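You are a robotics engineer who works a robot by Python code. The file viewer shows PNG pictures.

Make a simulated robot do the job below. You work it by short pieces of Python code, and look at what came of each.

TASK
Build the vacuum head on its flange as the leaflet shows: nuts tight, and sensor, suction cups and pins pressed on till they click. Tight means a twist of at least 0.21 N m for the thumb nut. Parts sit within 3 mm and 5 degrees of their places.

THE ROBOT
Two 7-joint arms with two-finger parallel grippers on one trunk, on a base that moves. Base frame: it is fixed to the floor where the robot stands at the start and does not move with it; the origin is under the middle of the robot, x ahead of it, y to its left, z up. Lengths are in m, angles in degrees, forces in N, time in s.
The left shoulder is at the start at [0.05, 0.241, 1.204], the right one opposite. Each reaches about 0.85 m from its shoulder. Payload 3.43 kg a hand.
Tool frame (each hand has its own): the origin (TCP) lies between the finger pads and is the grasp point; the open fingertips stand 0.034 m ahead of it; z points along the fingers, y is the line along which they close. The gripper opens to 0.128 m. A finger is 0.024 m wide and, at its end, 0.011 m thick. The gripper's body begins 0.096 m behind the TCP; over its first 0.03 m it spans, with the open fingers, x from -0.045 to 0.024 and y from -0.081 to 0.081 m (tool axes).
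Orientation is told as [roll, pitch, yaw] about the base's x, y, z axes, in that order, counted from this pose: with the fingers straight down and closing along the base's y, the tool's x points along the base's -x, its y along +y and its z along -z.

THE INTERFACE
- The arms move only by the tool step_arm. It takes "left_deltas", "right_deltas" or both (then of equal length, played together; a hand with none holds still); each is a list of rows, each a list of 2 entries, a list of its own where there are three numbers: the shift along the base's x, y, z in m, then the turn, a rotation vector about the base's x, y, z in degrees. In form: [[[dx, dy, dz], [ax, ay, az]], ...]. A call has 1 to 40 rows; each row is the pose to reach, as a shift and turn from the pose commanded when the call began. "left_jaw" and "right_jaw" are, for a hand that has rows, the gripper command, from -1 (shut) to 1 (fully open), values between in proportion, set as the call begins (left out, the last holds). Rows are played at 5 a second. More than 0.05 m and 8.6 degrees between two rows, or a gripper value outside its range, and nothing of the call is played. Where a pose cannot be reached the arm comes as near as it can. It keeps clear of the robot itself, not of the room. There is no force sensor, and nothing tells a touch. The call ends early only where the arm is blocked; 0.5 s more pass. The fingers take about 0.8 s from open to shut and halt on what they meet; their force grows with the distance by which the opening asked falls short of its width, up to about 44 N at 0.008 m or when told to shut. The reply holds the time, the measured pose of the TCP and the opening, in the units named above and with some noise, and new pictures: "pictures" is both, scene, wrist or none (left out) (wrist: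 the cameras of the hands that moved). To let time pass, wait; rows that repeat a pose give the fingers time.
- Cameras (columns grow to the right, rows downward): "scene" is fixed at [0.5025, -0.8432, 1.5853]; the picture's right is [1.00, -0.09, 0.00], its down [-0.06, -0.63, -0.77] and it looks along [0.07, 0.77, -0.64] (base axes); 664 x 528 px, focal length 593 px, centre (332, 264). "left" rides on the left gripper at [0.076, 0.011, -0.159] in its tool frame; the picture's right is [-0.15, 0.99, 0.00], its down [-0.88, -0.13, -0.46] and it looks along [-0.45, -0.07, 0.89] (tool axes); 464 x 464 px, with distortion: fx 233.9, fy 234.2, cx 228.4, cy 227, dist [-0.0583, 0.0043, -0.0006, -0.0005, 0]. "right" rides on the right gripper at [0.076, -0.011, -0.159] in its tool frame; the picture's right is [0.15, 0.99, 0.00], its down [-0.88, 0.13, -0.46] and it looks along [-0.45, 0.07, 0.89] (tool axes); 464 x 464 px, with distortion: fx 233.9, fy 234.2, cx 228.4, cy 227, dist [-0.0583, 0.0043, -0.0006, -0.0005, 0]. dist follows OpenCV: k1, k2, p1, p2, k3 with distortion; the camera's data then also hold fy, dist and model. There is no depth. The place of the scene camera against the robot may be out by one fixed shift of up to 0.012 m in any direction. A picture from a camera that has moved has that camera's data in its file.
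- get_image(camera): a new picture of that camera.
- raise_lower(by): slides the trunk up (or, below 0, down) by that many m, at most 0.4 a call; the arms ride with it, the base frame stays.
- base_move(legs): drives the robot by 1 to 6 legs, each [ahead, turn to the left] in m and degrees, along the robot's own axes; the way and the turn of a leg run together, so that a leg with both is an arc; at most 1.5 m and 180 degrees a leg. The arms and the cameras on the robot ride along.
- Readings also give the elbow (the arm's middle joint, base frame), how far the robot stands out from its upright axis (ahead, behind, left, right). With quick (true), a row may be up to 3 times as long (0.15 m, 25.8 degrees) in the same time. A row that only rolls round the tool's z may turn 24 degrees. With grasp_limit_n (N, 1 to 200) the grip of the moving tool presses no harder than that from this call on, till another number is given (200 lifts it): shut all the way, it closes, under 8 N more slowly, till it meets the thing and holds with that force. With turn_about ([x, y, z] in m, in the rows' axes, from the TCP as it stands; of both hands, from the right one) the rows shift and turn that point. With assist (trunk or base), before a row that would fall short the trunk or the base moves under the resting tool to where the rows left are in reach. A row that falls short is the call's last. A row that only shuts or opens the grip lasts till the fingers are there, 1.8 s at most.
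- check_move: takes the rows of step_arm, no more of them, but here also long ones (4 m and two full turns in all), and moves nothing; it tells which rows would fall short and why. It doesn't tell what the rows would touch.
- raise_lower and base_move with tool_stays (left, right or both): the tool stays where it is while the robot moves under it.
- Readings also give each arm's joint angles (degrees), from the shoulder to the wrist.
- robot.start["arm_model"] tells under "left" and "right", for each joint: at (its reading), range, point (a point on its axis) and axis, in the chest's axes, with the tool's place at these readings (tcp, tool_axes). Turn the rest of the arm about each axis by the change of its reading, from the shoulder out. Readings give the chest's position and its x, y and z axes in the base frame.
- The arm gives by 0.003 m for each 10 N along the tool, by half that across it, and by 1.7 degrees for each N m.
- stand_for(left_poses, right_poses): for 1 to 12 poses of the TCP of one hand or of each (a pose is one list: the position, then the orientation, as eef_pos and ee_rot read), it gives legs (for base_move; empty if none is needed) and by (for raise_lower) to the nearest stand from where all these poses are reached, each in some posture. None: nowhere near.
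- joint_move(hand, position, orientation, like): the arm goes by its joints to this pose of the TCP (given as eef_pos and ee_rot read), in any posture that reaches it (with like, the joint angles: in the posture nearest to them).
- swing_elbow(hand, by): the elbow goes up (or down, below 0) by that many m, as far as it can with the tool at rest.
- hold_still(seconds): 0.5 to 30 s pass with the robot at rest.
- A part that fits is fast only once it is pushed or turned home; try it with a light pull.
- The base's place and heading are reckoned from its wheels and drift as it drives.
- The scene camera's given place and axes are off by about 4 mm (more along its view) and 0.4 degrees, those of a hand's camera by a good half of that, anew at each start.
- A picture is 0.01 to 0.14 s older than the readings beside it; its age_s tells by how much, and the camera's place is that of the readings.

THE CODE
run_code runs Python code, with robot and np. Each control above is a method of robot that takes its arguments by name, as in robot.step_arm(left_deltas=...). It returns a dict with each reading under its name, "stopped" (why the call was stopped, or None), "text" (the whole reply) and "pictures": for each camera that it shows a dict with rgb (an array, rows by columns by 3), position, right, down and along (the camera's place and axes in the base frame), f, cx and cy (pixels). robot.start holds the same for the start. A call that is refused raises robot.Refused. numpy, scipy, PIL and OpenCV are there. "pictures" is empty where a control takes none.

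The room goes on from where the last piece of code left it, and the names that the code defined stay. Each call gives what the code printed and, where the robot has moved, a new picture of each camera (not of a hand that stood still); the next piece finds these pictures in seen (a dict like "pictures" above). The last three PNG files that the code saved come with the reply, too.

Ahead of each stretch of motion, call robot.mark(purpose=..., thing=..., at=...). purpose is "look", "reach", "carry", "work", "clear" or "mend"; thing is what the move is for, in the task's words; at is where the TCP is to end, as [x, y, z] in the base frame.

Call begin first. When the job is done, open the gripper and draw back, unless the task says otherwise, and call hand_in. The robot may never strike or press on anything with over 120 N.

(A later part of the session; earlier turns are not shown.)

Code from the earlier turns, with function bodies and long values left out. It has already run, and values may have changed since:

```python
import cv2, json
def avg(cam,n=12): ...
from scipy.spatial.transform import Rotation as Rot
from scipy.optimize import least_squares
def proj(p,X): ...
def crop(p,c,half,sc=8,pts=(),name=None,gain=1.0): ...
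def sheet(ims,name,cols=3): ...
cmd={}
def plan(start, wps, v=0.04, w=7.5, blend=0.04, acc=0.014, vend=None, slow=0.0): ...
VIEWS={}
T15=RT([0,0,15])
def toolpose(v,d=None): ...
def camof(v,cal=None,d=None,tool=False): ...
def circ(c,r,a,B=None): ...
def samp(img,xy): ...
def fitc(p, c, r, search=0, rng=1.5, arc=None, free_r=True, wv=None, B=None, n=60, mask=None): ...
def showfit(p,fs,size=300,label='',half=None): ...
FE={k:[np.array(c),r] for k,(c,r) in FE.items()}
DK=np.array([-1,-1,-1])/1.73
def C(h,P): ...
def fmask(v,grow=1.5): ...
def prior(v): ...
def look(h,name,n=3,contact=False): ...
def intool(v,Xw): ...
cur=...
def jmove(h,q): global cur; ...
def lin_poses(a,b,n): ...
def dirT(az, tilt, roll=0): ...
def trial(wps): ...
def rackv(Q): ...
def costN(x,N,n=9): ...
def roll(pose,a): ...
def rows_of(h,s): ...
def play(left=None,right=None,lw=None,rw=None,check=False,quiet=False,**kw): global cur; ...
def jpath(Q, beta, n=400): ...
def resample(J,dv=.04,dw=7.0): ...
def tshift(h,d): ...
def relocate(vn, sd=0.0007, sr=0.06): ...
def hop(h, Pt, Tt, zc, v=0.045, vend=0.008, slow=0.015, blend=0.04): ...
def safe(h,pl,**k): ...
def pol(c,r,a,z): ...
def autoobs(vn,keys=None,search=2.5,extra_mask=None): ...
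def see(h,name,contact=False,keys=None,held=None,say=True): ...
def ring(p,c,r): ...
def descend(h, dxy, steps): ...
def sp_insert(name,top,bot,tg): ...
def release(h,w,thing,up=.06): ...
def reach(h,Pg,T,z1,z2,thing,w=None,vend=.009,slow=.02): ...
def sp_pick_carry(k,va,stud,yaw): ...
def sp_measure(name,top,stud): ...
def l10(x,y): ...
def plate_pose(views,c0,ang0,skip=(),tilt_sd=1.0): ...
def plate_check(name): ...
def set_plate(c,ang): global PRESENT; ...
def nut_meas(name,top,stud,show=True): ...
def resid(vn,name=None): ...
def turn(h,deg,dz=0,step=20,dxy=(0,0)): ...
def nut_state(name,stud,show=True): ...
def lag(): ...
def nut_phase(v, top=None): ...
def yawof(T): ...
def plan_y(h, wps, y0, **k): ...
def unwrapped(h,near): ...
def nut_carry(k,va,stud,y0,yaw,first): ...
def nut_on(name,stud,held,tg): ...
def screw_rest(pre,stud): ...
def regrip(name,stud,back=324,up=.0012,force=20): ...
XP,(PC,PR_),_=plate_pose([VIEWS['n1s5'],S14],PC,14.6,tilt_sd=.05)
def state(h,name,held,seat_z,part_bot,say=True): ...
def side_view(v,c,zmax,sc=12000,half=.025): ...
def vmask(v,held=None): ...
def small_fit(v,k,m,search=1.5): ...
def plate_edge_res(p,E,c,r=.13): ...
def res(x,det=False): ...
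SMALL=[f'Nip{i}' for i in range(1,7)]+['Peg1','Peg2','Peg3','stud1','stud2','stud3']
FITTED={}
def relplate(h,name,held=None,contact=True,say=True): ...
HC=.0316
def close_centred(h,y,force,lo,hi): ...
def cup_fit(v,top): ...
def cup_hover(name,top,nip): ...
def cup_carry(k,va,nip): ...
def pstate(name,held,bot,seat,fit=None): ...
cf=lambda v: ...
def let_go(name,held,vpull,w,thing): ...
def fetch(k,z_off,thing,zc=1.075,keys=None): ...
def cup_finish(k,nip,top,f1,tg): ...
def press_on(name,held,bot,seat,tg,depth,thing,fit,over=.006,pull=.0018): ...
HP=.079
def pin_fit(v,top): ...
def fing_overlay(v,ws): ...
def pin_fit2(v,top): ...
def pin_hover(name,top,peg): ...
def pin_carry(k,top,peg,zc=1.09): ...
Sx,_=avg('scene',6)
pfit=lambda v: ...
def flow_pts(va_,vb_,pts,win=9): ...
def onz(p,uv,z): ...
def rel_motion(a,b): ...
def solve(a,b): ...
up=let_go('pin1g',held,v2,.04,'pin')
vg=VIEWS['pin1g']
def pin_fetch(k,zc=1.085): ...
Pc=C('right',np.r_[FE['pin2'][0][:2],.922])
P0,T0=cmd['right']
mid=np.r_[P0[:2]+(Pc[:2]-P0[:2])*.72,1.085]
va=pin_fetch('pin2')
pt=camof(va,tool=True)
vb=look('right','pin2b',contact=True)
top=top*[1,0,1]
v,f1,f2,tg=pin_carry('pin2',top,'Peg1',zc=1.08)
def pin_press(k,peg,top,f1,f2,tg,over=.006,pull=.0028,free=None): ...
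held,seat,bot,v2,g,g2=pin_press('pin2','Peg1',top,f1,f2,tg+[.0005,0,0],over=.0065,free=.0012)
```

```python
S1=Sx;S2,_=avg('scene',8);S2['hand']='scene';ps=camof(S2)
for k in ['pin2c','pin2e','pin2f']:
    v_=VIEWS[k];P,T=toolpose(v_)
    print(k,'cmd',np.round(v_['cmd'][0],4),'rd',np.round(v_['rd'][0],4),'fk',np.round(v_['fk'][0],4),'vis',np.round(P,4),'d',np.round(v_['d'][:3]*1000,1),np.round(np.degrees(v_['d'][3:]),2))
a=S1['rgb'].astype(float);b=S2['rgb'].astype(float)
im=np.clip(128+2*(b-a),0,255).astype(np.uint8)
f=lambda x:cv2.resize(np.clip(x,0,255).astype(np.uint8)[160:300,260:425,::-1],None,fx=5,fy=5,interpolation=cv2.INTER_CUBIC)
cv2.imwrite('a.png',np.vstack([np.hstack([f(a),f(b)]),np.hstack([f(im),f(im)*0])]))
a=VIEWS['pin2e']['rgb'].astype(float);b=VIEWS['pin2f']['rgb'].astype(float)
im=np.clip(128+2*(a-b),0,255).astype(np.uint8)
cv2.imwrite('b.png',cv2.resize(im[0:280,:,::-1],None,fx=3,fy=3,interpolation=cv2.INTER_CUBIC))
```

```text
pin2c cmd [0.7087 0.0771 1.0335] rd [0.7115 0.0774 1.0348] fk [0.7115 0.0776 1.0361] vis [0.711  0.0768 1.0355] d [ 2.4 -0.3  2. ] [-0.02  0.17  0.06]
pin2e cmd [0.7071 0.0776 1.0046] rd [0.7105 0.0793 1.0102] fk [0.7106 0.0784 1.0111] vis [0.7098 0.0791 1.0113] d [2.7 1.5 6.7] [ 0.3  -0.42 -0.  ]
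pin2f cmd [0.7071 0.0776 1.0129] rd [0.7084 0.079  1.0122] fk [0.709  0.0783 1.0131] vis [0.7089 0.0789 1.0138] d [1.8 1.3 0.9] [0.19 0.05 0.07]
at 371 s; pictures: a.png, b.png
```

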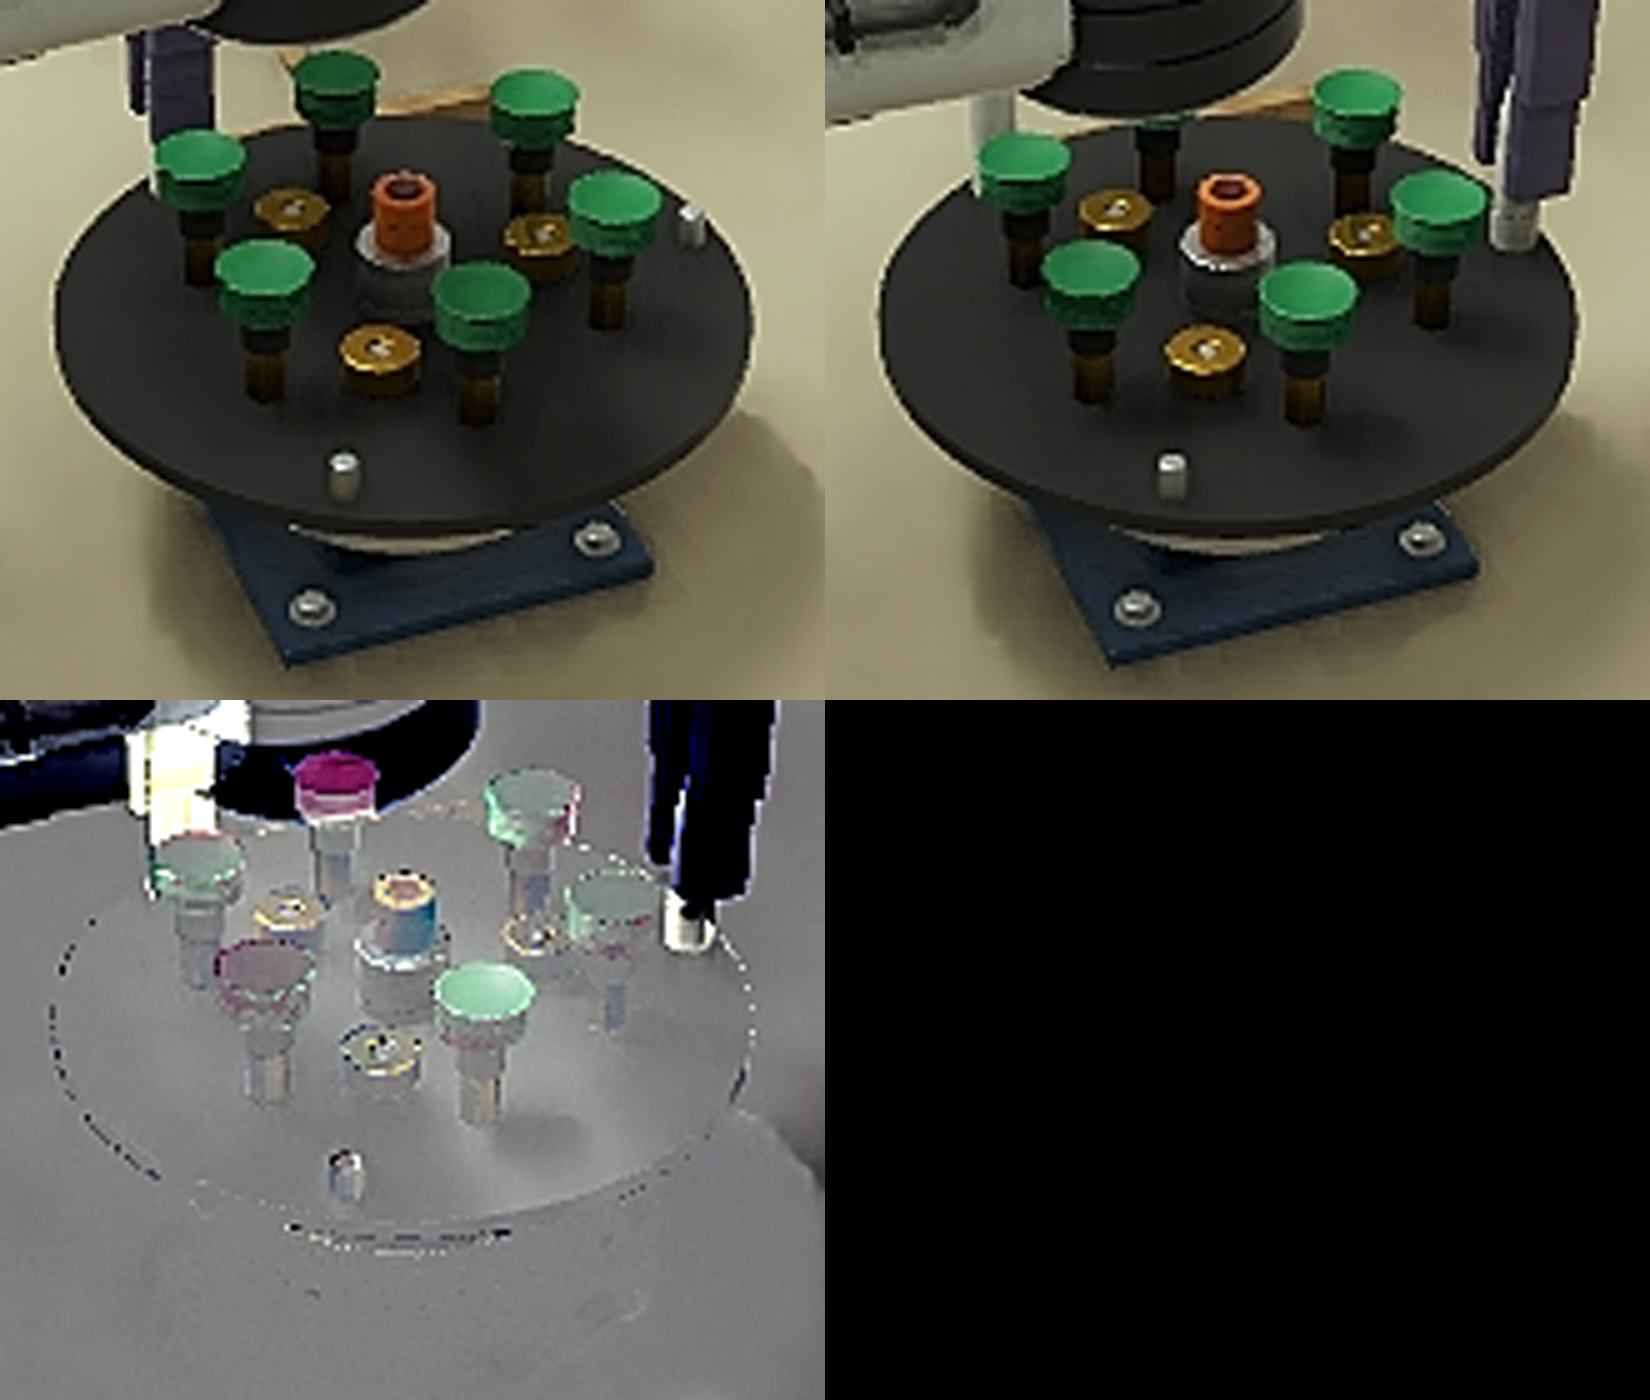

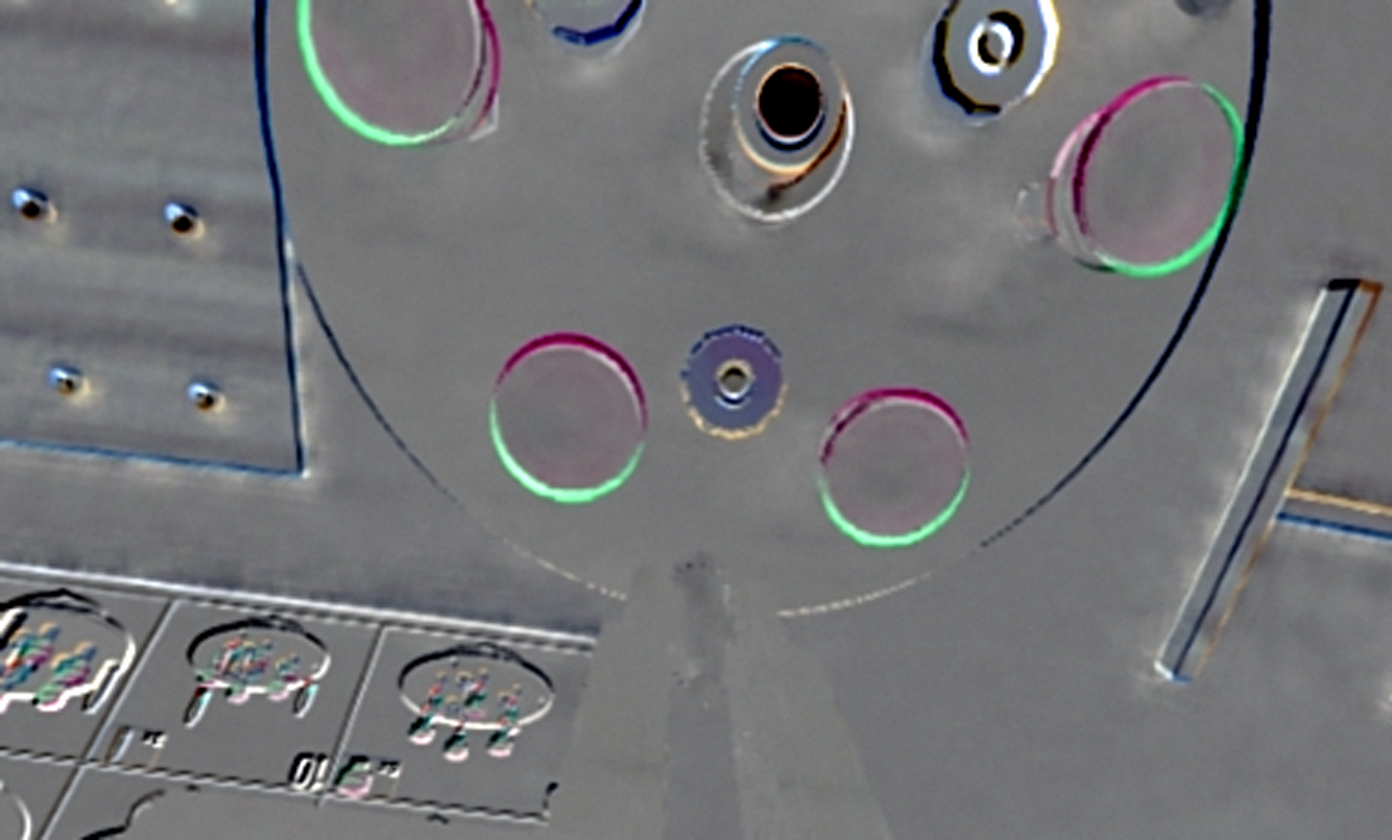

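```python
print({k:(np.round(x[0],4),x[1:]) for k,x in FITTED.items()},PC,FE['Plate'],[FE['stud%d'%i] for i in(1,2,3)],HC)
def circles_model():
    cs=[(x[0]+[0,0,HC],.0169) for k,x in FITTED.items() if k[:3]=='Nip' or k=='c2']
    return cs+[(FE['Plate'][0],FE['Plate'][1])]
def plate_points(A):
    p=camof(A);m=fmask(A,3);m[262:]=True;X=[]
    cs=circles_model()
    for c,r in cs:
        if np.degrees(np.arccos((c-p['position'])@p['along']/np.linalg.norm(c-p['position'])))>52: continue
        if r<.1 and np.hypot(*(toolpose(A)[0]-c)[:2])<.02: continue
        f=fitc(p,c,r,search=2 if r<.1 else 0,mask=m,n=40 if r<.1 else 160,arc=None,free_r=True)
        if len(f['E'])>8: X+= [onz(p,uv,c[2]) for uv in f['E']]
    return np.array(X)
def photo(A,B_,X,prior_d=None,sig=None):
    ga=cv2.GaussianBlur(A['rgb'].astype(np.float32),(0,0),.7);gb=cv2.GaussianBlur(B_['rgb'].astype(np.float32),(0,0),.7)
    p=camof(A);U0=proj(p,X);gx=samp(ga,U0+[.5,0])-samp(ga,U0-[.5,0]);gy=samp(ga,U0+[0,.5])-samp(ga,U0-[0,.5])
    J=np.stack([gx,gy],-1);N=np.linalg.svd(J)[2][:,0];t=np.arange(-2,2.1,1.)
    prof=lambda g,U:np.stack([samp(g,U+N*s) for s in t],1)
    nrm=lambda a:(a-a.mean(1,keepdims=True))/np.sqrt(((a-a.mean(1,keepdims=True))**2).sum((1,2),keepdims=True)+50)
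    a0=nrm(prof(ga,U0))
    def res(x):
        d=np.r_[x[:3]*1e-3,np.radians(x[3:])];U=proj(camof(A,d=A['d']+d),X);r=((nrm(prof(gb,U))-a0)/.04).ravel()
        return r if sig is None else np.r_[r,(x-prior_d)/sig]
    x0=np.r_[(B_['cmd'][0]+B_['d'][:3]-A['cmd'][0]-A['d'][:3])*1000,np.degrees(B_['d'][3:]-A['d'][3:])]
    from scipy.optimize import approx_fprime
    jac=lambda x:np.stack([(res(x+e)-res(x-e))/(2*e.sum()) for e in np.diag([.1,.1,.1,.03,.03,.03])],1)
    return least_squares(res,x0,jac=jac,loss='cauchy').x
def world_points(A):
    p=camof(A);ga=cv2.GaussianBlur(A['rgb'].astype(np.float32),(0,0),.8);gx=cv2.Sobel(ga,cv2.CV_32F,1,0)/8;gy=cv2.Sobel(ga,cv2.CV_32F,0,1)/8
    mag=np.sqrt((gx**2+gy**2).sum(2));ys,xs=np.nonzero(mag>14);ok=(ys<250)&(xs>5)&(xs<458)&(ys>5)&~fmask(A,5)[ys,xs];ys,xs=ys[ok],xs[ok]
    X9=np.array([onz(p,np.array([x,y],float),.9496) for x,y in zip(xs,ys)]);X8=np.array([onz(p,np.array([x,y],float),.861) for x,y in zip(xs,ys)])
    green=(ga[ys,xs,1]-ga[ys,xs,0])>5
    m=(np.hypot(*(X9-PC)[:,:2].T)>.155)&~green&(X8[:,0]>.40)&(X8[:,0]<.73)&(X8[:,1]<.55)
    return X8[m]
for a,b in [('cupEe','cupEf'),('cupBe','cupBf'),('cupDe','cupDf'),('cupAe','cupAf'),('pin1e','pin1f'),('pin1f','pin1f2'),('pin1f2','pin1g'),('pin2c','pin2e'),('pin2e','pin2f'),('pin2c','pin2f')]:
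    A,B_=VIEWS[a],VIEWS[b];Xp=plate_points(A);Xw=world_points(A)
    xp=photo(A,B_,Xp);xw=photo(A,B_,Xw)
    print(a,b,len(Xp),len(Xw),'hand vs plate',np.round(xp,2),'vs world',np.round(xw,2),'=> plate turn',np.round((xw-xp)[3:],2),'dz at hand %.2f'%(xw-xp)[2])
```

```text
{'sensor': (array([0.5952, 0.0481, 0.9759]), (0.011, 0, 0.0217)), 'c2': (array([0.5764, 0.1219, 0.9726]), (0.017, 0, 0.0316)), 'Nip1': (array([0.6497, 0.1013, 0.9726]), (0.017, 0, 0.0316)), 'Nip3': (array([0.5219, 0.0687, 0.9726]), (0.017, 0, 0.0316)), 'Nip6': (array([0.6686, 0.0275, 0.9726]), (0.017, 0, 0.0316)), 'Nip4': (array([ 0.5407, -0.0052,  0.9726]), (0.017, 0, 0.0316)), 'Nip5': (array([ 0.6141, -0.0257,  0.9726]), (0.017, 0, 0.0316)), 'Peg2': (array([0.5132, 0.132 , 0.9496]), (0.009, 0, 0.079))} [0.5952 0.0481 0.9496] [array([0.5952, 0.0481, 0.9496]), 0.13] [[array([0.6488, 0.0627, 0.9661]), 0.0031], [array([0.5563, 0.0866, 0.9662]), 0.0031], [array([ 0.5817, -0.005 ,  0.9662]), 0.0031]] 0.0316
cupEe cupEf 83 1681 hand vs plate [ 0.04  0.01  0.03 -0.    0.04 -0.02] vs world [ 0.24  0.13  0.16 -0.03  0.14  0.01] => plate turn [-0.03  0.11  0.03] dz at hand 0.13
cupBe cupBf 184 1778 hand vs plate [ 0.03  0.   -0.02 -0.01  0.06 -0.01] vs world [-0.16  0.01  0.11 -0.02 -0.02  0.  ] => plate turn [-0.01 -0.08  0.01] dz at hand 0.12
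cupDe cupDf 117 2274 hand vs plate [ 0.04  0.    0.04 -0.02  0.04  0.02] vs world [ 0.2   0.22  0.2  -0.07  0.14  0.01] => plate turn [-0.05  0.1  -0.  ] dz at hand 0.16
cupAe cupAf 198 2430 hand vs plate [ 0.08 -0.02  0.   -0.03  0.12  0.02] vs world [-0.28 -0.06  0.08 -0.05  0.04  0.03] => plate turn [-0.02 -0.08  0.01] dz at hand 0.08
pin1e pin1f 165 1086 hand vs plate [-0.16  0.66 -0.07 -0.72 -0.17 -0.  ] vs world [ 0.04 -0.75  0.72 -0.17 -0.11 -0.02] => plate turn [ 0.55  0.06 -0.02] dz at hand 0.79
pin1f pin1f2 172 1117 hand vs plate [ 0.14  0.02  0.07 -0.02  0.1   0.09] vs world [ 0.33  0.24  0.07 -0.04  0.13  0.  ] => plate turn [-0.01  0.02 -0.09] dz at hand 0.00
pin1f2 pin1g 178 1163 hand vs plate [ 0.2   0.19  2.52  0.06 -0.04 -0.02] vs world [-0.39 -0.08  2.34  0.06 -0.22  0.01] => plate turn [ 0.   -0.18  0.03] dz at hand -0.18
pin2c pin2e 215 1839 hand vs plate [ -3.83   0.12 -21.12   0.65  -1.93  -0.69] vs world [ -0.98   3.29 -23.13   0.11  -0.63  -0.03] => plate turn [-0.54  1.3   0.67] dz at hand -2.01
pin2e pin2f 199 1692 hand vs plate [ 1.9   0.54 -0.27 -0.55  1.86  0.05] vs world [-1.54 -1.06  1.87 -0.07  0.53  0.03] => plate turn [ 0.48 -1.33 -0.02] dz at hand 2.13
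pin2c pin2f 215 1839 hand vs plate [ -1.86   0.63 -21.26   0.12  -0.06  -0.66] vs world [ -2.67   2.22 -21.18   0.04  -0.14   0.  ] => plate turn [-0.08 -0.08  0.66] dz at hand 0.08
at 371 s; pictures: none, as the robot has not moved
```

```python
S0=robot.start['pictures']['scene']
f=lambda x,y0,y1,x0,x1,s:cv2.resize(np.clip(x,0,255).astype(np.uint8)[y0:y1,x0:x1,::-1],None,fx=s,fy=s,interpolation=cv2.INTER_CUBIC)
cv2.imwrite('a.png',np.hstack([f(S0['rgb'],180,300,285,405,6),f(S2['rgb'],180,300,285,405,6)]))
print(list(VIEWS.keys()))
print({k:FE[k] for k in ['flange','bolt1','bolt2','bolt3','bolt4','body','stud1','stud2','stud3']})
for a,b in [('pin2e','pin2f'),('pin1e','pin1f')]:
    A,B_=VIEWS[a],VIEWS[b];Xp=plate_points(A);xp=photo(A,B_,Xp);xw=photo(A,B_,world_points(A))
    for k in ['stud1','stud2','stud3']:
        try:
            fa=small_fit(A,k,fmask(A),2);fb=small_fit(B_,k,fmask(B_),2);X=onz(camof(A),fa['uv'],FE[k][0][2])
            pr=lambda x:proj(camof(A,d=A['d']+np.r_[x[:3]*1e-3,np.radians(x[3:])]),X)
            print(a,k,'seen shift',np.round(fb['uv']-fa['uv'],2),'if with plate',np.round(pr(xp)-fa['uv'],2),'if with world',np.round(pr(xw)-fa['uv'],2))
        except Exception as e: print(a,k,'-')
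```

```text
['L1', 'R1', 'L2', 'R2', 'S', 'L3', 'L4', 'L5', 'L6', 'L7', 'L8', 'L9', 'L10', 'R3', 'R4', 'R6', 'R5', 'R7', 'R8', 'R9', 'S8', 'R10', 'R11', 'R12', 'Rs1a', 'sp1b', 'sp1c', 'sp1d', 'sp2a', 'sp2b', 'sp2c', 'sp2d', 'sp3a', 'sp3b', 'sp3c', 'sp3d', 'L11', 'L12', 'Rw', 'S11', 'L13', 'L14', 'L15', 'L16', 'L17', 'n2a', 'nut2c', 'n2d', 'n2e', 'n2f', 'n2g', 'n2h', 'n2i', 'n2j', 'n2k', 'n2l', 'tmp', 'n2m', 'n2n', 'n2o', 'n2p', 'n2q', 'n2r', 'n3a', 'nut3c', 'n3d', 'n3e', 'n3r2', 'n3s2', 'n3r3', 'n3s3', 'n3r4', 'n3s4', 'n3s5', 'n1a', 'nut1c', 'n1d', 'n1e', 'n1r2', 'n1s2', 'n1r3', 'n1s3', 'n1r4', 'n1s4', 'n1s5', 'sna', 'S14', 'snc', 'snd', 'sne', 'snf', 'snf2', 'sng', 'cFa', 'cupFb', 'cupFc', 'cFd', 'cFe', 'cFf', 'cFg', 'cupCa', 'cupCb', 'cupCc', 'cupCe', 'cupCf', 'cupCg', 'cupEa', 'cupEb', 'cupEc', 'cupEe', 'cupEf', 'cupEg', 'cupBa', 'cupBb', 'cupBc', 'cupBe', 'cupBf', 'cupBg', 'cupDa', 'cupDb', 'cupDc', 'cupDe', 'cupDf', 'cupDg', 'cupAa', 'cupAb', 'cupAc', 'cupAe', 'cupAf', 'cupAg', 'pin1a', 'pin1b', 'pin1c', 'pin1e', 'pin1f', 'Lp1', 'pin1f2', 'Lp2', 'pin1g', 'pin2a', 'pin2b', 'pin2c', 'pin2e', 'pin2f']
{'flange': [array([0.5958, 0.0481, 0.8965]), 0.07], 'bolt1': [array([ 0.5555, -0.0234,  0.8605]), 0.009], 'bolt2': [array([0.5241, 0.0884, 0.8605]), 0.009], 'bolt3': [array([0.6673, 0.0081, 0.8605]), 0.009], 'bolt4': [array([0.636 , 0.1198, 0.8605]), 0.009], 'body': [array([0.5956, 0.0483, 0.931 ]), 0.028], 'stud1': [array([0.6488, 0.0627, 0.9661]), 0.0031], 'stud2': [array([0.5563, 0.0866, 0.9662]), 0.0031], 'stud3': [array([ 0.5817, -0.005 ,  0.9662]), 0.0031]}
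pin2e stud1 seen shift [-0.02 -0.69] if with plate [ 0.02 -0.73] if with world [0.06 2.7 ]
pin2e stud2 -
pin2e stud3 -
pin1e stud1 -
pin1e stud2 seen shift [ 0.12 -0.2 ] if with plate [ 0.05 -0.28] if with world [ 1.13 -0.18]
pin1e stud3 seen shift [ 1.12 -0.54] if with plate [ 1.03 -0.74] if with world [ 1.71 -0.22]
at 371 s; pictures: a.png
```

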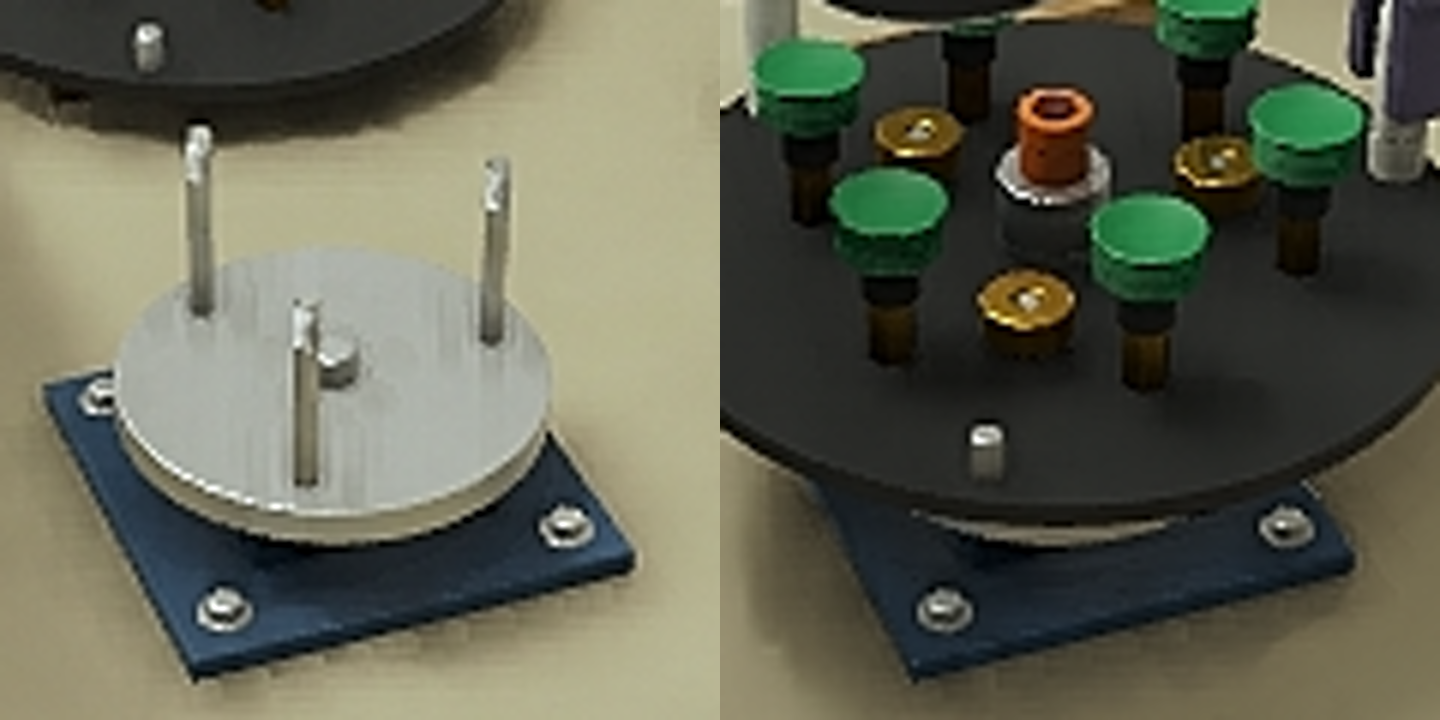

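```python
Rz=lambda a:Rot.from_euler('z',a,degrees=True).as_matrix()
def turned(X,a): return PC+Rz(a)@(X-PC)
ps=camof(S2);p1=camof(S1)
s1=turned(FE['Peg1'][0]-[0,0,.0135],.66)
ims=[crop(S2,proj(ps,s1),12,25,[(ring(ps,s1,.009)['U'],(255,0,255)),(ring(ps,PC,.13)['U'],(255,0,0))]),
     crop(S1,proj(ps,s1),12,25,[(ring(ps,FE['Peg1'][0],.0043)['U'],(255,0,255)),(ring(ps,FE['Peg1'][0]-[0,0,.0135],.0043)['U'],(255,0,255))])]
b3=np.r_[FE['pin3'][0][:2],.858]
ims.append(crop(S2,proj(ps,b3),12,25,[(ring(ps,b3,.009)['U'],(255,0,255))]))
sheet(ims,'a.png')
for dz in (0,.002):
    f=fitc(ps,s1+[0,0,dz],.009,arc=(-60,60),free_r=False,wv=DK,rng=2);print(dz,np.round((f['c']-s1)*1000,1),f['ok'])
# height of the hand over the tray at the two picks
for k in ['pin1b','pin2b']:
    v_=VIEWS[k];print(k,np.round(v_['rd'][0],4),np.round(v_['fk'][0],4),np.round(v_['ct'][0],4))
for a,b in [('pin1c','pin1f'),('pin1c','pin1f2'),('pin1c','pin1e')]:
    A,B_=VIEWS[a],VIEWS[b];print(a,b,np.round(photo(A,B_,plate_points(A)),2),np.round(photo(A,B_,world_points(A)),2))
```

```text
0 [-0.1  0.8  0. ] 1.0
0.002 [-0.7 -2.1  2. ] 1.0
pin1b [ 0.7433 -0.129   0.9225] [ 0.745  -0.1287  0.9212] [ 0.7439 -0.1286  0.9226]
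pin2b [ 0.7613 -0.1853  0.9224] [ 0.7609 -0.187   0.9205] [ 0.7599 -0.1862  0.9219]
pin1c pin1f [ -0.47  -1.13 -20.8   -0.27   0.09   0.05] [  0.44  -0.74 -20.48  -0.3    0.39  -0.03]
pin1c pin1f2 [ -0.35  -1.11 -20.68  -0.29   0.2    0.14] [  0.91  -0.53 -20.42  -0.33   0.57  -0.02]
pin1c pin1e [ -0.4   -1.86 -20.78   0.45   0.24   0.09] [  0.22  -0.02 -21.18  -0.11   0.42  -0.  ]
at 371 s; pictures: a.png
```

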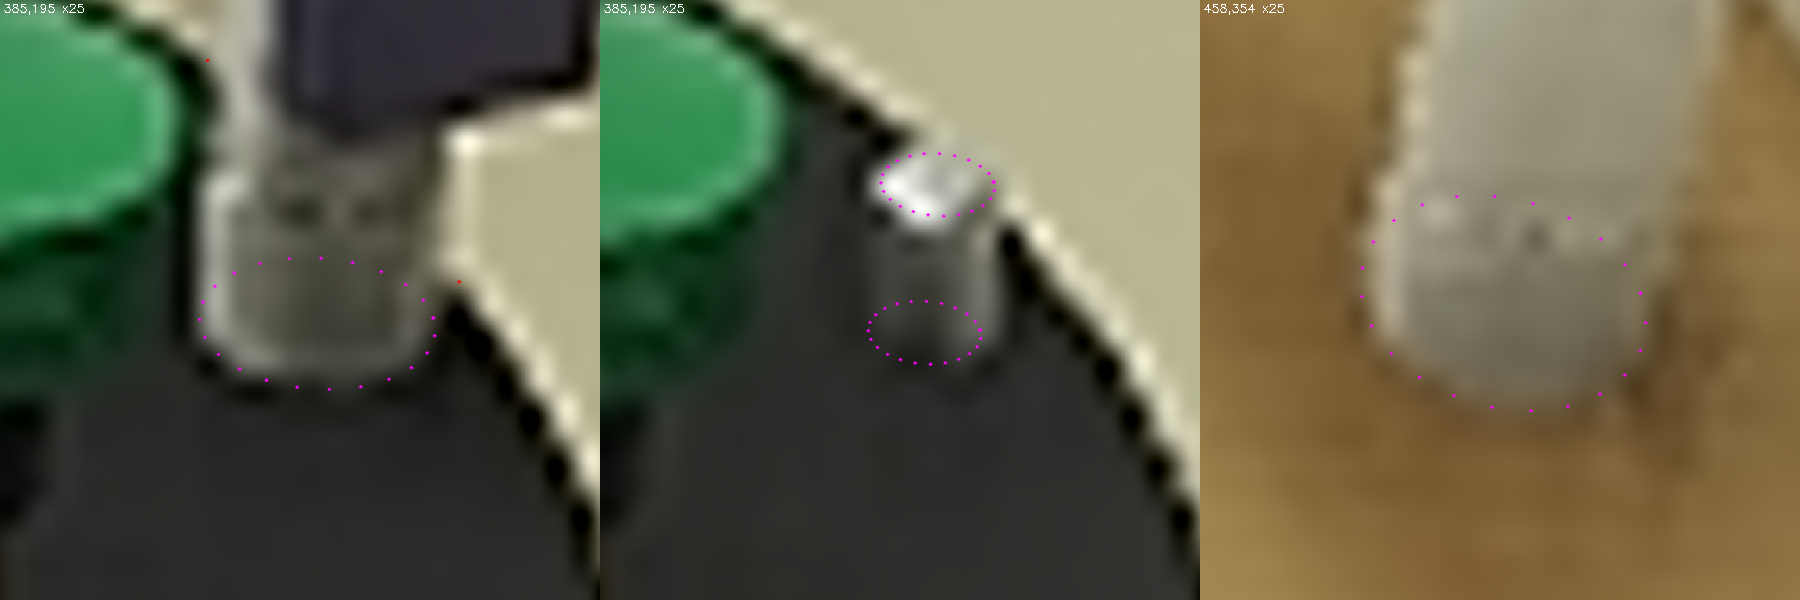

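```python
P0,T0=cmd['right'];Pn=P0+[-.0005,.0007,.0018]
robot.mark(purpose="work",thing="pin (light pull to check the click)",at=list(Pn))
play(right=[(Pn,T0)]);cur['contact']=1
v2,g2=pstate('pin2f2',held,bot,seat,pfit)
def relmove(a,b):
    A,B_=VIEWS[a],VIEWS[b];xp=photo(A,B_,plate_points(A));xw=photo(A,B_,world_points(A))
    print(a,b,'cmd',np.round((B_['cmd'][0]-A['cmd'][0])*1000,1),'hand vs plate',np.round(xp,2),'vs world',np.round(xw,2),'plate turn',np.round((xw-xp)[3:],2));return xp,xw
relmove('pin2f','pin2f2');
```

```text
t=371.9 right n=1 cmd [0.7066 0.0783 1.0147] [ 0.  0. 15.] err [ 1.97  0.68 -2.42 -0.05  0.19 -0.1 ] fk [ 2.2  1.  -0.5] w 0.0165 q [94.1, -1.8, -87.5, 52.7, 92.0, -94.4, 45.5] chest 1.2038
  pin2f2: bottom 1.7 mm above seat, off [-1.   1.5] d [ 2.4  0.5 -0.7] w 0.0165 [ 0.9 -0.1  0.7  0.1]
pin2f pin2f2 cmd [-0.5  0.7  1.8] hand vs plate [ 0.13  0.03  0.02 -0.06  0.13 -0.01] vs world [ 0.06  0.15  0.07 -0.08  0.1  -0.01] plate turn [-0.02 -0.03  0.01]
at 372 s; pictures: scene
```

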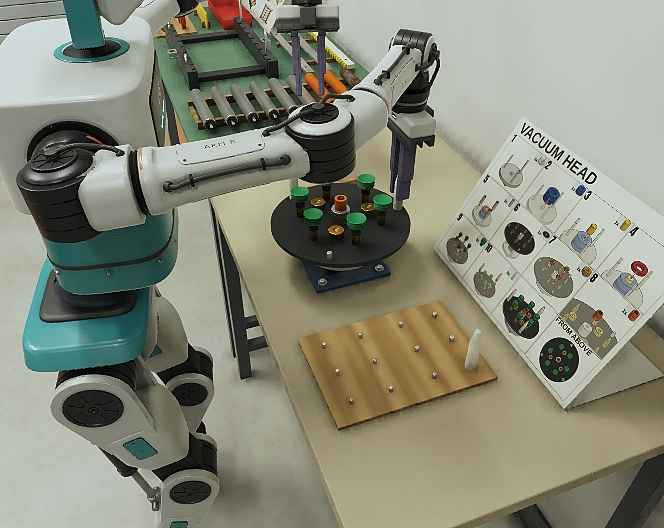

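```python
up=let_go('pin2g',held,v2,.04,'pin');FITTED['Peg1']=(seat,.009,0,HP)
xp,xw=relmove('pin2f2','pin2g');relmove('pin2c','pin2g')
vg=VIEWS['pin2g'];s1=turned(seat,.66);print(intool(vg,s1),[f['c'] for f in pin_fit(vg,intool(vg,s1+[0,0,HP]))])
S3,_=avg('scene',8);S3['hand']='scene';ps=camof(S3)
f=fitc(ps,s1,.009,arc=(-60,60),free_r=False,wv=DK,rng=2);print(np.round((f['c']-s1)*1000,1),f['ok'])
```

```text
hand sprang up by 1.9 mm
pin2f2 pin2g cmd [0. 0. 0.] hand vs plate [-0.8   0.19  1.81  0.03 -0.02  0.03] vs world [-0.69 -0.34  1.89  0.09 -0.02  0.01] plate turn [ 0.06  0.   -0.02]
pin2c pin2g cmd [ -2.    1.2 -18.8] hand vs plate [ -2.55   0.89 -19.43   0.08   0.05  -0.63] vs world [ -3.26   2.29 -19.28   0.01  -0.01   0.02] plate turn [-0.06 -0.06  0.66]
[-0.0004 -0.0007  0.0663] [array([-0.0003, -0.0001, -0.0127]), array([-0.0005, -0.0003,  0.0663])]
[-0.3  0.9  0. ] 1.0
at 373 s; pictures: scene, right
```

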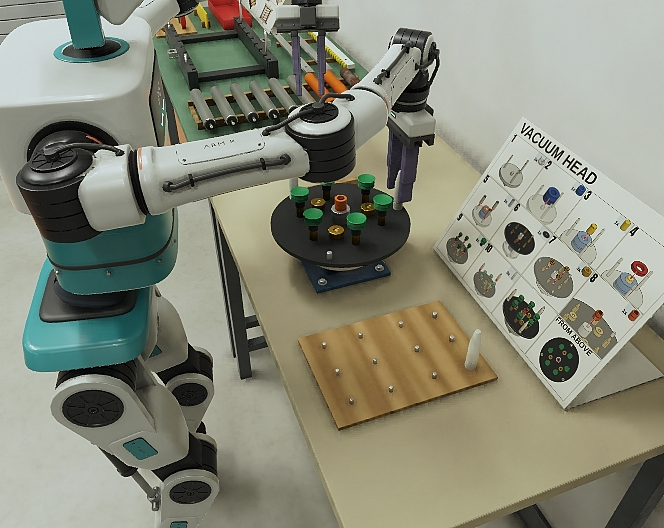

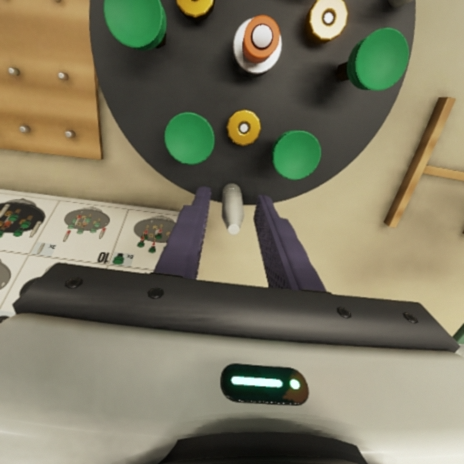

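```python
for k in ['Peg1','Peg2','Peg3','stud1','stud2','stud3']+['Nip%d'%i for i in range(1,7)]: FE[k][0]=turned(FE[k][0],.66)
for k in FITTED: FITTED[k]=(turned(FITTED[k][0],.66),)+FITTED[k][1:]
va=pin_fetch('pin3',zc=1.075)
pt=camof(va,tool=True);top=intool(va,FE['pin3'][0]);print(top)
f1,f2=pin_fit(va,top);print(f1['c'],f1['r'],f1['ok'],f2['c'],f2['ok'])
S4,_=avg('scene',8);S4['hand']='scene';ps=camof(S4)
sheet([showfit(pt,[f1,f2],600,half=40),crop(S4,proj(ps,FE['Peg3'][0]),12,25,[(ring(ps,FE['Peg3'][0],.0043)['U'],(255,0,255))])],'a.png')
```

```text
t=376.2 right n=16 cmd [ 0.7753 -0.2446  0.9217] [ 0.  0. 15.] err [ 2.91 -0.06 -0.8  -0.05  0.19 -0.1 ] fk [ 1.5  0.8 -0. ] w 0.0395 q [84.8, 38.5, -89.6, 64.0, 87.7, -85.8, 16.4] chest 1.2041
[ 0.0007  0.0005 -0.0156]
[ 0.0008  0.0012 -0.0156] 0.004030124644979058 1.0 [-0.      0.001   0.0634] 1.0
at 376 s; pictures: scene, right, a.png
```

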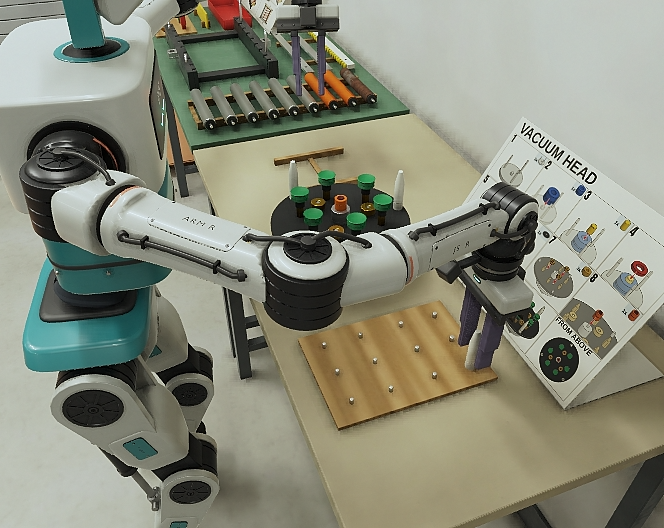

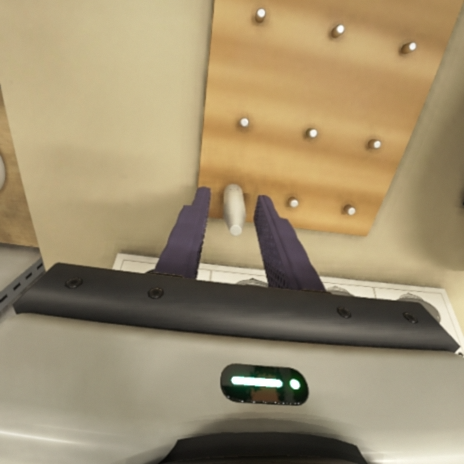

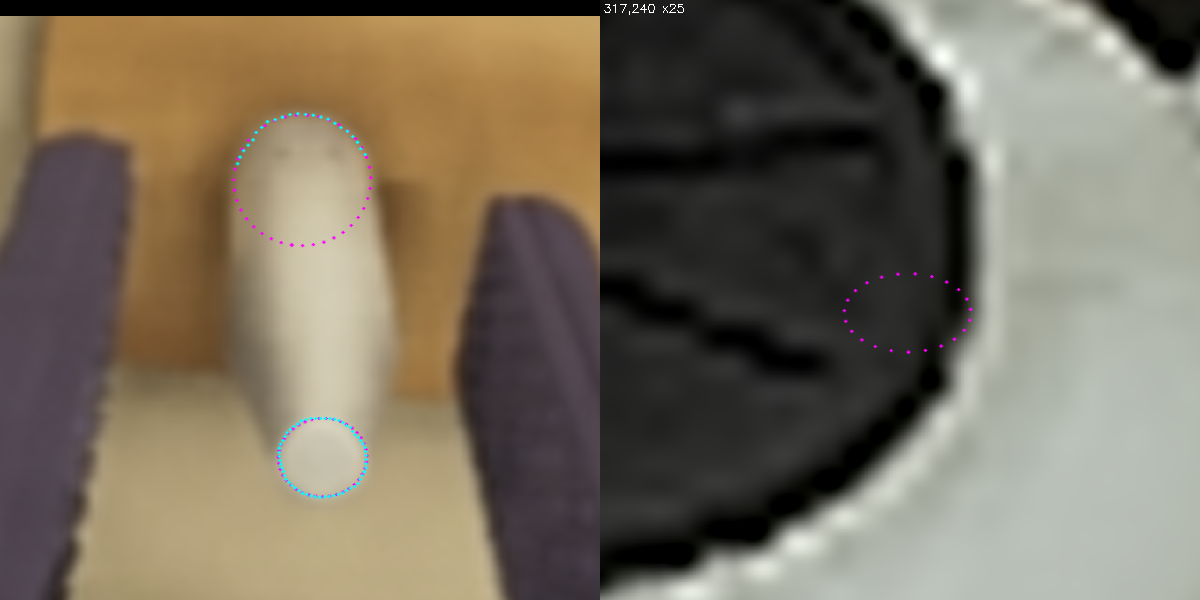

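```python
ps=camof(S3)
cv2.imwrite('b.png',crop(S3,proj(ps,FE['Peg3'][0]),12,25,[(ring(ps,FE['Peg3'][0],.0043)['U'],(255,0,255))])[:,:,::-1])
top=f1['c'].copy()
close_centred('right',top[1],30,.013,.023)
vb=look('right','pin3b',contact=True);top=top*[1,0,1];f1,f2=pin_fit2(vb,top);print(f1['c'],f1['ok'],f2['c'],f2['ok'])
top[0]=(f1['c'][0]+f2['c'][0])/2
v,f1,f2,tg=pin_carry('pin3',top,'Peg3',zc=1.075)
```

```text
grip width 0.0168
[-0.0003  0.0001 -0.0156] 0.9393939393939394 [-0.0006  0.0002  0.0634] 0.85
t=380.6 right n=14 cmd [ 0.5634 -0.0655  1.0342] [ 0.  0. 15.] err [ 3.26  0.13 -1.07 -0.05  0.19 -0.1 ] fk [ 2.   1.8 -1.2] w 0.0164 q [97.0, 33.6, -85.6, 112.5, 98.8, -95.4, 70.4] chest 1.2036
   pin3c d [ 2.2  2.5 -1.6] prior [ 2.6  0.1 -0.9] {'edge': (53, np.float64(0.23)), 'stud2': [-0.7, -0.1]}
  w 0.0164 tip [-0.0002  0.0001 -0.0156] 0.97 foot [-0.0002 -0.0002  0.0634] 0.9 target [ 0.0011 -0.0019  0.0695]
at 381 s; pictures: scene, right, b.png, a.png
```

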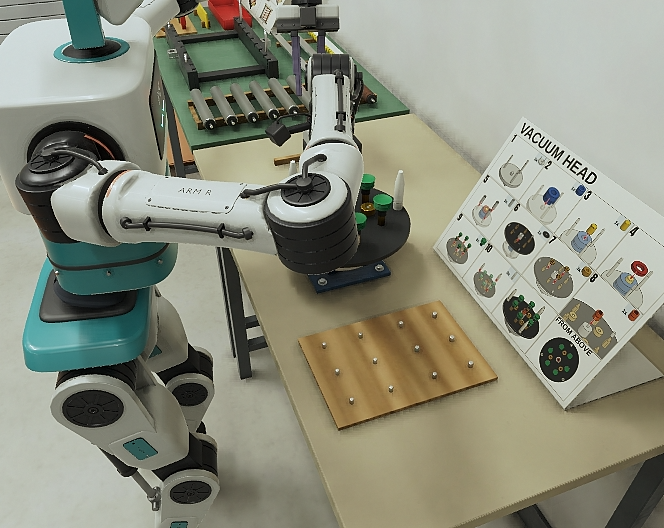

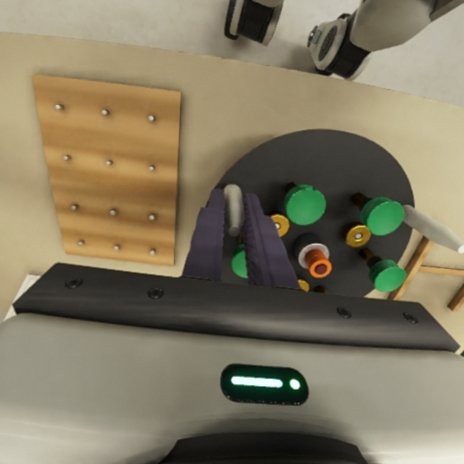

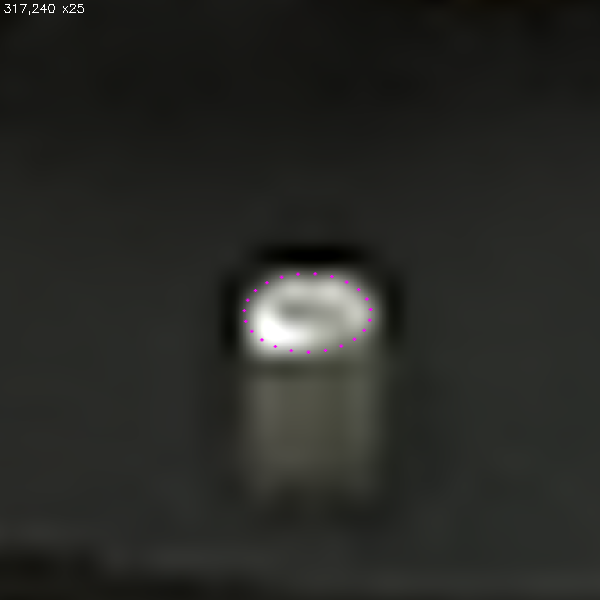

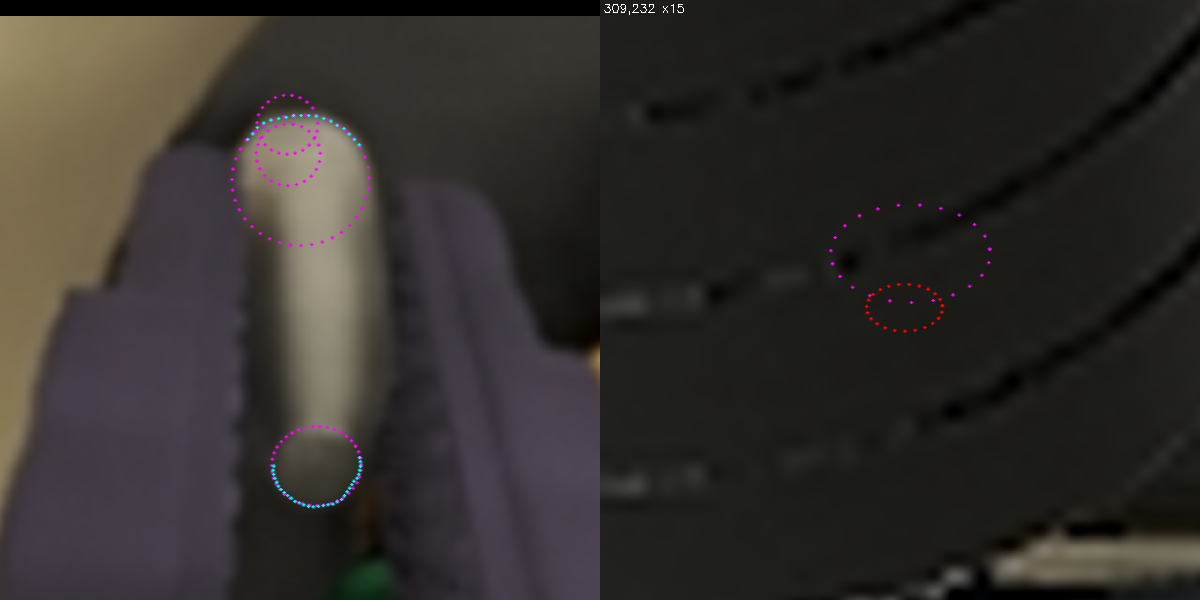

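```python
def full_fit(v,ang,held=None,sig_t=.002,sig_r=.08,say=True):
    # pose of the hand against the assembly, from rim, cup lips, studs
    p=camof(v);m=vmask(v,held) if held else fmask(v,3);m=m.copy();m[262+np.zeros(1,int)[0]+25:]=True
    obs=[]
    for k,x in FITTED.items():
        if not(k[:3]=='Nip' or k=='c2'): continue
        c=turned(x[0]+[0,0,HC],ang-.66)
        if np.degrees(np.arccos((c-p['position'])@p['along']/np.linalg.norm(c-p['position'])))>50: continue
        f=fitc(p,c,.0169,search=2,mask=m,n=40,free_r=True)
        if f['ok']>.6: obs.append((k,c,f['uv'],f['r']))
    sm=[]
    for k in ['stud1','stud2','stud3','Peg3']:
        if k=='Peg3' and ang>0: continue
        f=small_fit(v,k,m,2)
        if f: sm.append((k,turned(FE[k][0],ang-.66),f['uv']))
    mm=m.copy()
    for c,r,h0,h1 in FITTED.values():
        if np.degrees(np.arccos((c-p['position'])@p['along']/np.linalg.norm(c-p['position'])))>60: continue
        k=np.zeros((464,464),np.uint8);U=np.concatenate([proj(p,circ(c+[0,0,z],r+.0015,np.linspace(0,6.28,24))) for z in (h0,h1)]);cv2.fillConvexPoly(k,cv2.convexHull(U.astype(np.int32)),1);mm|=k>0
    fp=fitc(p,*FE['Plate'],mask=mm,n=150,free_r=False,search=2);pr=prior(v)
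    def res(d,det=False):
        p=camof(v,d=d);e=plate_edge_res(p,fp['E'],PC);o=[e/(.15*np.sqrt(len(e)/10)),(d-pr)[:3]/sig_t,(d-pr)[3:]/np.radians(sig_r)];dd={'edge':(len(e),round(e.mean(),2),round(e.std(),2))}
        for k,c,uv,*r in obs+sm:
            e=proj(p,c)-uv;dd[k]=np.round(e,1).tolist()+[round(x*1000,1) for x in r];e=e/.35;o.append(e/(1+(e/2)**2)**.25)
        return dd if det else np.concatenate(o)
    d=least_squares(res,v['d'],x_scale=1e-3).x
    if say: print(v['name'],'d',np.round(d[:3]*1000,1),np.round(np.degrees(d[3:]),2),'was',np.round(v['d'][:3]*1000,1),'prior',np.round(pr[:3]*1000,1),res(d,True))
    return d
for k in ['cupDc','cupAc','cupAg','pin1c','pin1g']: full_fit(VIEWS[k],0)
full_fit(VIEWS['pin2c'],0);full_fit(VIEWS['pin2g'],.66)
held=[(top,.005),(top+[0,0,.022],.009),(top+[0,0,HP],.009)]
d3=full_fit(v,.66,held)
pv=camof(v,d=d3)
cv2.imwrite('a.png',crop(pv,np.array([320,215]),110,5,[(ring(pv,x[0]+[0,0,HC],.0169)['U'],(255,0,255)) for k,x in FITTED.items() if k[:3]=='Nip' or k=='c2']+[(proj(pv,circ(PC,.13,np.linspace(0,6.28,200))),(255,0,0))]+[(ring(pv,FE[k][0],.0031)['U'],(0,0,255)) for k in('stud1','stud2','stud3')])[:,:,::-1])
print(np.round(photo(VIEWS['cupAc'],v,world_points(VIEWS['cupAc'])),2), (v['cmd'][0]-VIEWS['cupAc']['cmd'][0])*1000,VIEWS['cupAc']['d'][:3]*1000)
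```

```text
cupDc d [1.3 1.2 0.5] [-0.04  0.11  0.01] was [1.2 1.2 0.4] prior [1.2 1.2 0.5] {'edge': (79, np.float64(-0.0), np.float64(0.14)), 'Nip3': [-0.1, 0.1, np.float64(17.1)], 'Peg3': [0.2, -0.5]}
cupAc d [ 1.3  1.5 -0. ] [0.07 0.04 0.09] was [ 1.2  1.5 -0.6] prior [ 1.2  1.2 -1.4] {'edge': (92, np.float64(0.0), np.float64(0.11)), 'c2': [0.1, 0.5, np.float64(16.9)], 'Nip3': [0.2, 0.5, np.float64(17.0)], 'Nip4': [0.3, -0.0, np.float64(17.0)], 'stud2': [-0.3, -0.4], 'stud3': [-0.2, 0.3], 'Peg3': [0.2, -0.2]}
cupAg d [1.  0.5 0.8] [-0.1   0.17  0.01] was [0.9 0.5 0.3] prior [ 1.7  0.6 -0.7] {'edge': (92, np.float64(0.0), np.float64(0.11)), 'c2': [-0.2, 0.4, np.float64(17.1)], 'Nip3': [0.2, 0.3, np.float64(17.0)], 'Nip4': [0.2, -0.1, np.float64(17.0)], 'Nip5': [-0.3, 0.1, np.float64(16.9)], 'stud2': [-0.3, -0.5], 'stud3': [-0.1, 0.3], 'Peg3': [0.4, -0.1]}
pin1c d [1.3 0.7 0.7] [0.12 0.08 0.05] was [1.2 0.6 0.5] prior [0.6 0.4 0.4] {'edge': (65, np.float64(0.0), np.float64(0.22)), 'Nip3': [0.5, 0.4, np.float64(17.1)], 'Nip4': [0.2, -0.2, np.float64(17.0)], 'Nip5': [-0.5, -0.1, np.float64(16.8)], 'stud1': [0.3, 0.1], 'stud2': [-0.1, -0.3], 'stud3': [-0.1, 0.4], 'Peg3': [0.2, -0.3]}
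pin1g d [1.3 0.7 1.9] [-0.04  0.31  0.  ] was [1.3 0.6 1.7] prior [1.  0.3 1.1] {'edge': (79, np.float64(0.01), np.float64(0.19)), 'Nip3': [0.2, -0.1, np.float64(17.1)], 'Nip4': [0.0, -0.3, np.float64(17.1)], 'Nip5': [-0.4, -0.2, np.float64(16.7)], 'stud3': [-0.3, 0.4]}
pin2c d [ 2.5 -0.5  1.9] [0.01 0.21 0.02] was [ 2.4 -0.3  2. ] prior [ 2.3 -0.3  1.9] {'edge': (72, np.float64(0.0), np.float64(0.1)), 'c2': [0.1, 0.1, np.float64(17.0)], 'Nip1': [-0.2, 0.3, np.float64(17.0)], 'Nip6': [-0.4, -0.0, np.float64(17.0)], 'stud1': [0.2, -0.1], 'stud2': [-0.3, -1.4]}
pin2g d [1.6 0.5 1.3] [0.08 0.21 0.01] was [1.6 0.6 1.2] prior [1.5 0.6 0.3] {'edge': (72, np.float64(0.0), np.float64(0.13)), 'c2': [0.2, 0.0, np.float64(17.0)], 'Nip1': [-0.3, 0.3, np.float64(17.0)], 'Nip6': [-0.5, 0.1, np.float64(17.0)], 'stud1': [0.3, -0.1], 'stud2': [-0.3, -1.7]}
pin3c d [ 2.3  2.8 -2.1] [-0.03  0.22  0.07] was [ 2.2  2.5 -1.6] prior [ 2.6  0.1 -0.9] {'edge': (57, np.float64(-0.0), np.float64(0.24)), 'Nip3': [-0.4, 0.3, np.float64(17.0)], 'Nip4': [-1.1, -0.1, np.float64(17.0)], 'stud2': [-0.8, 0.0]}
[-48.88 -40.27  -2.43   0.01   0.01  -0.2 ] [-50.0364 -39.6927  -1.0561] [ 1.1818  1.4688 -0.5566]
at 381 s; pictures: a.png
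```

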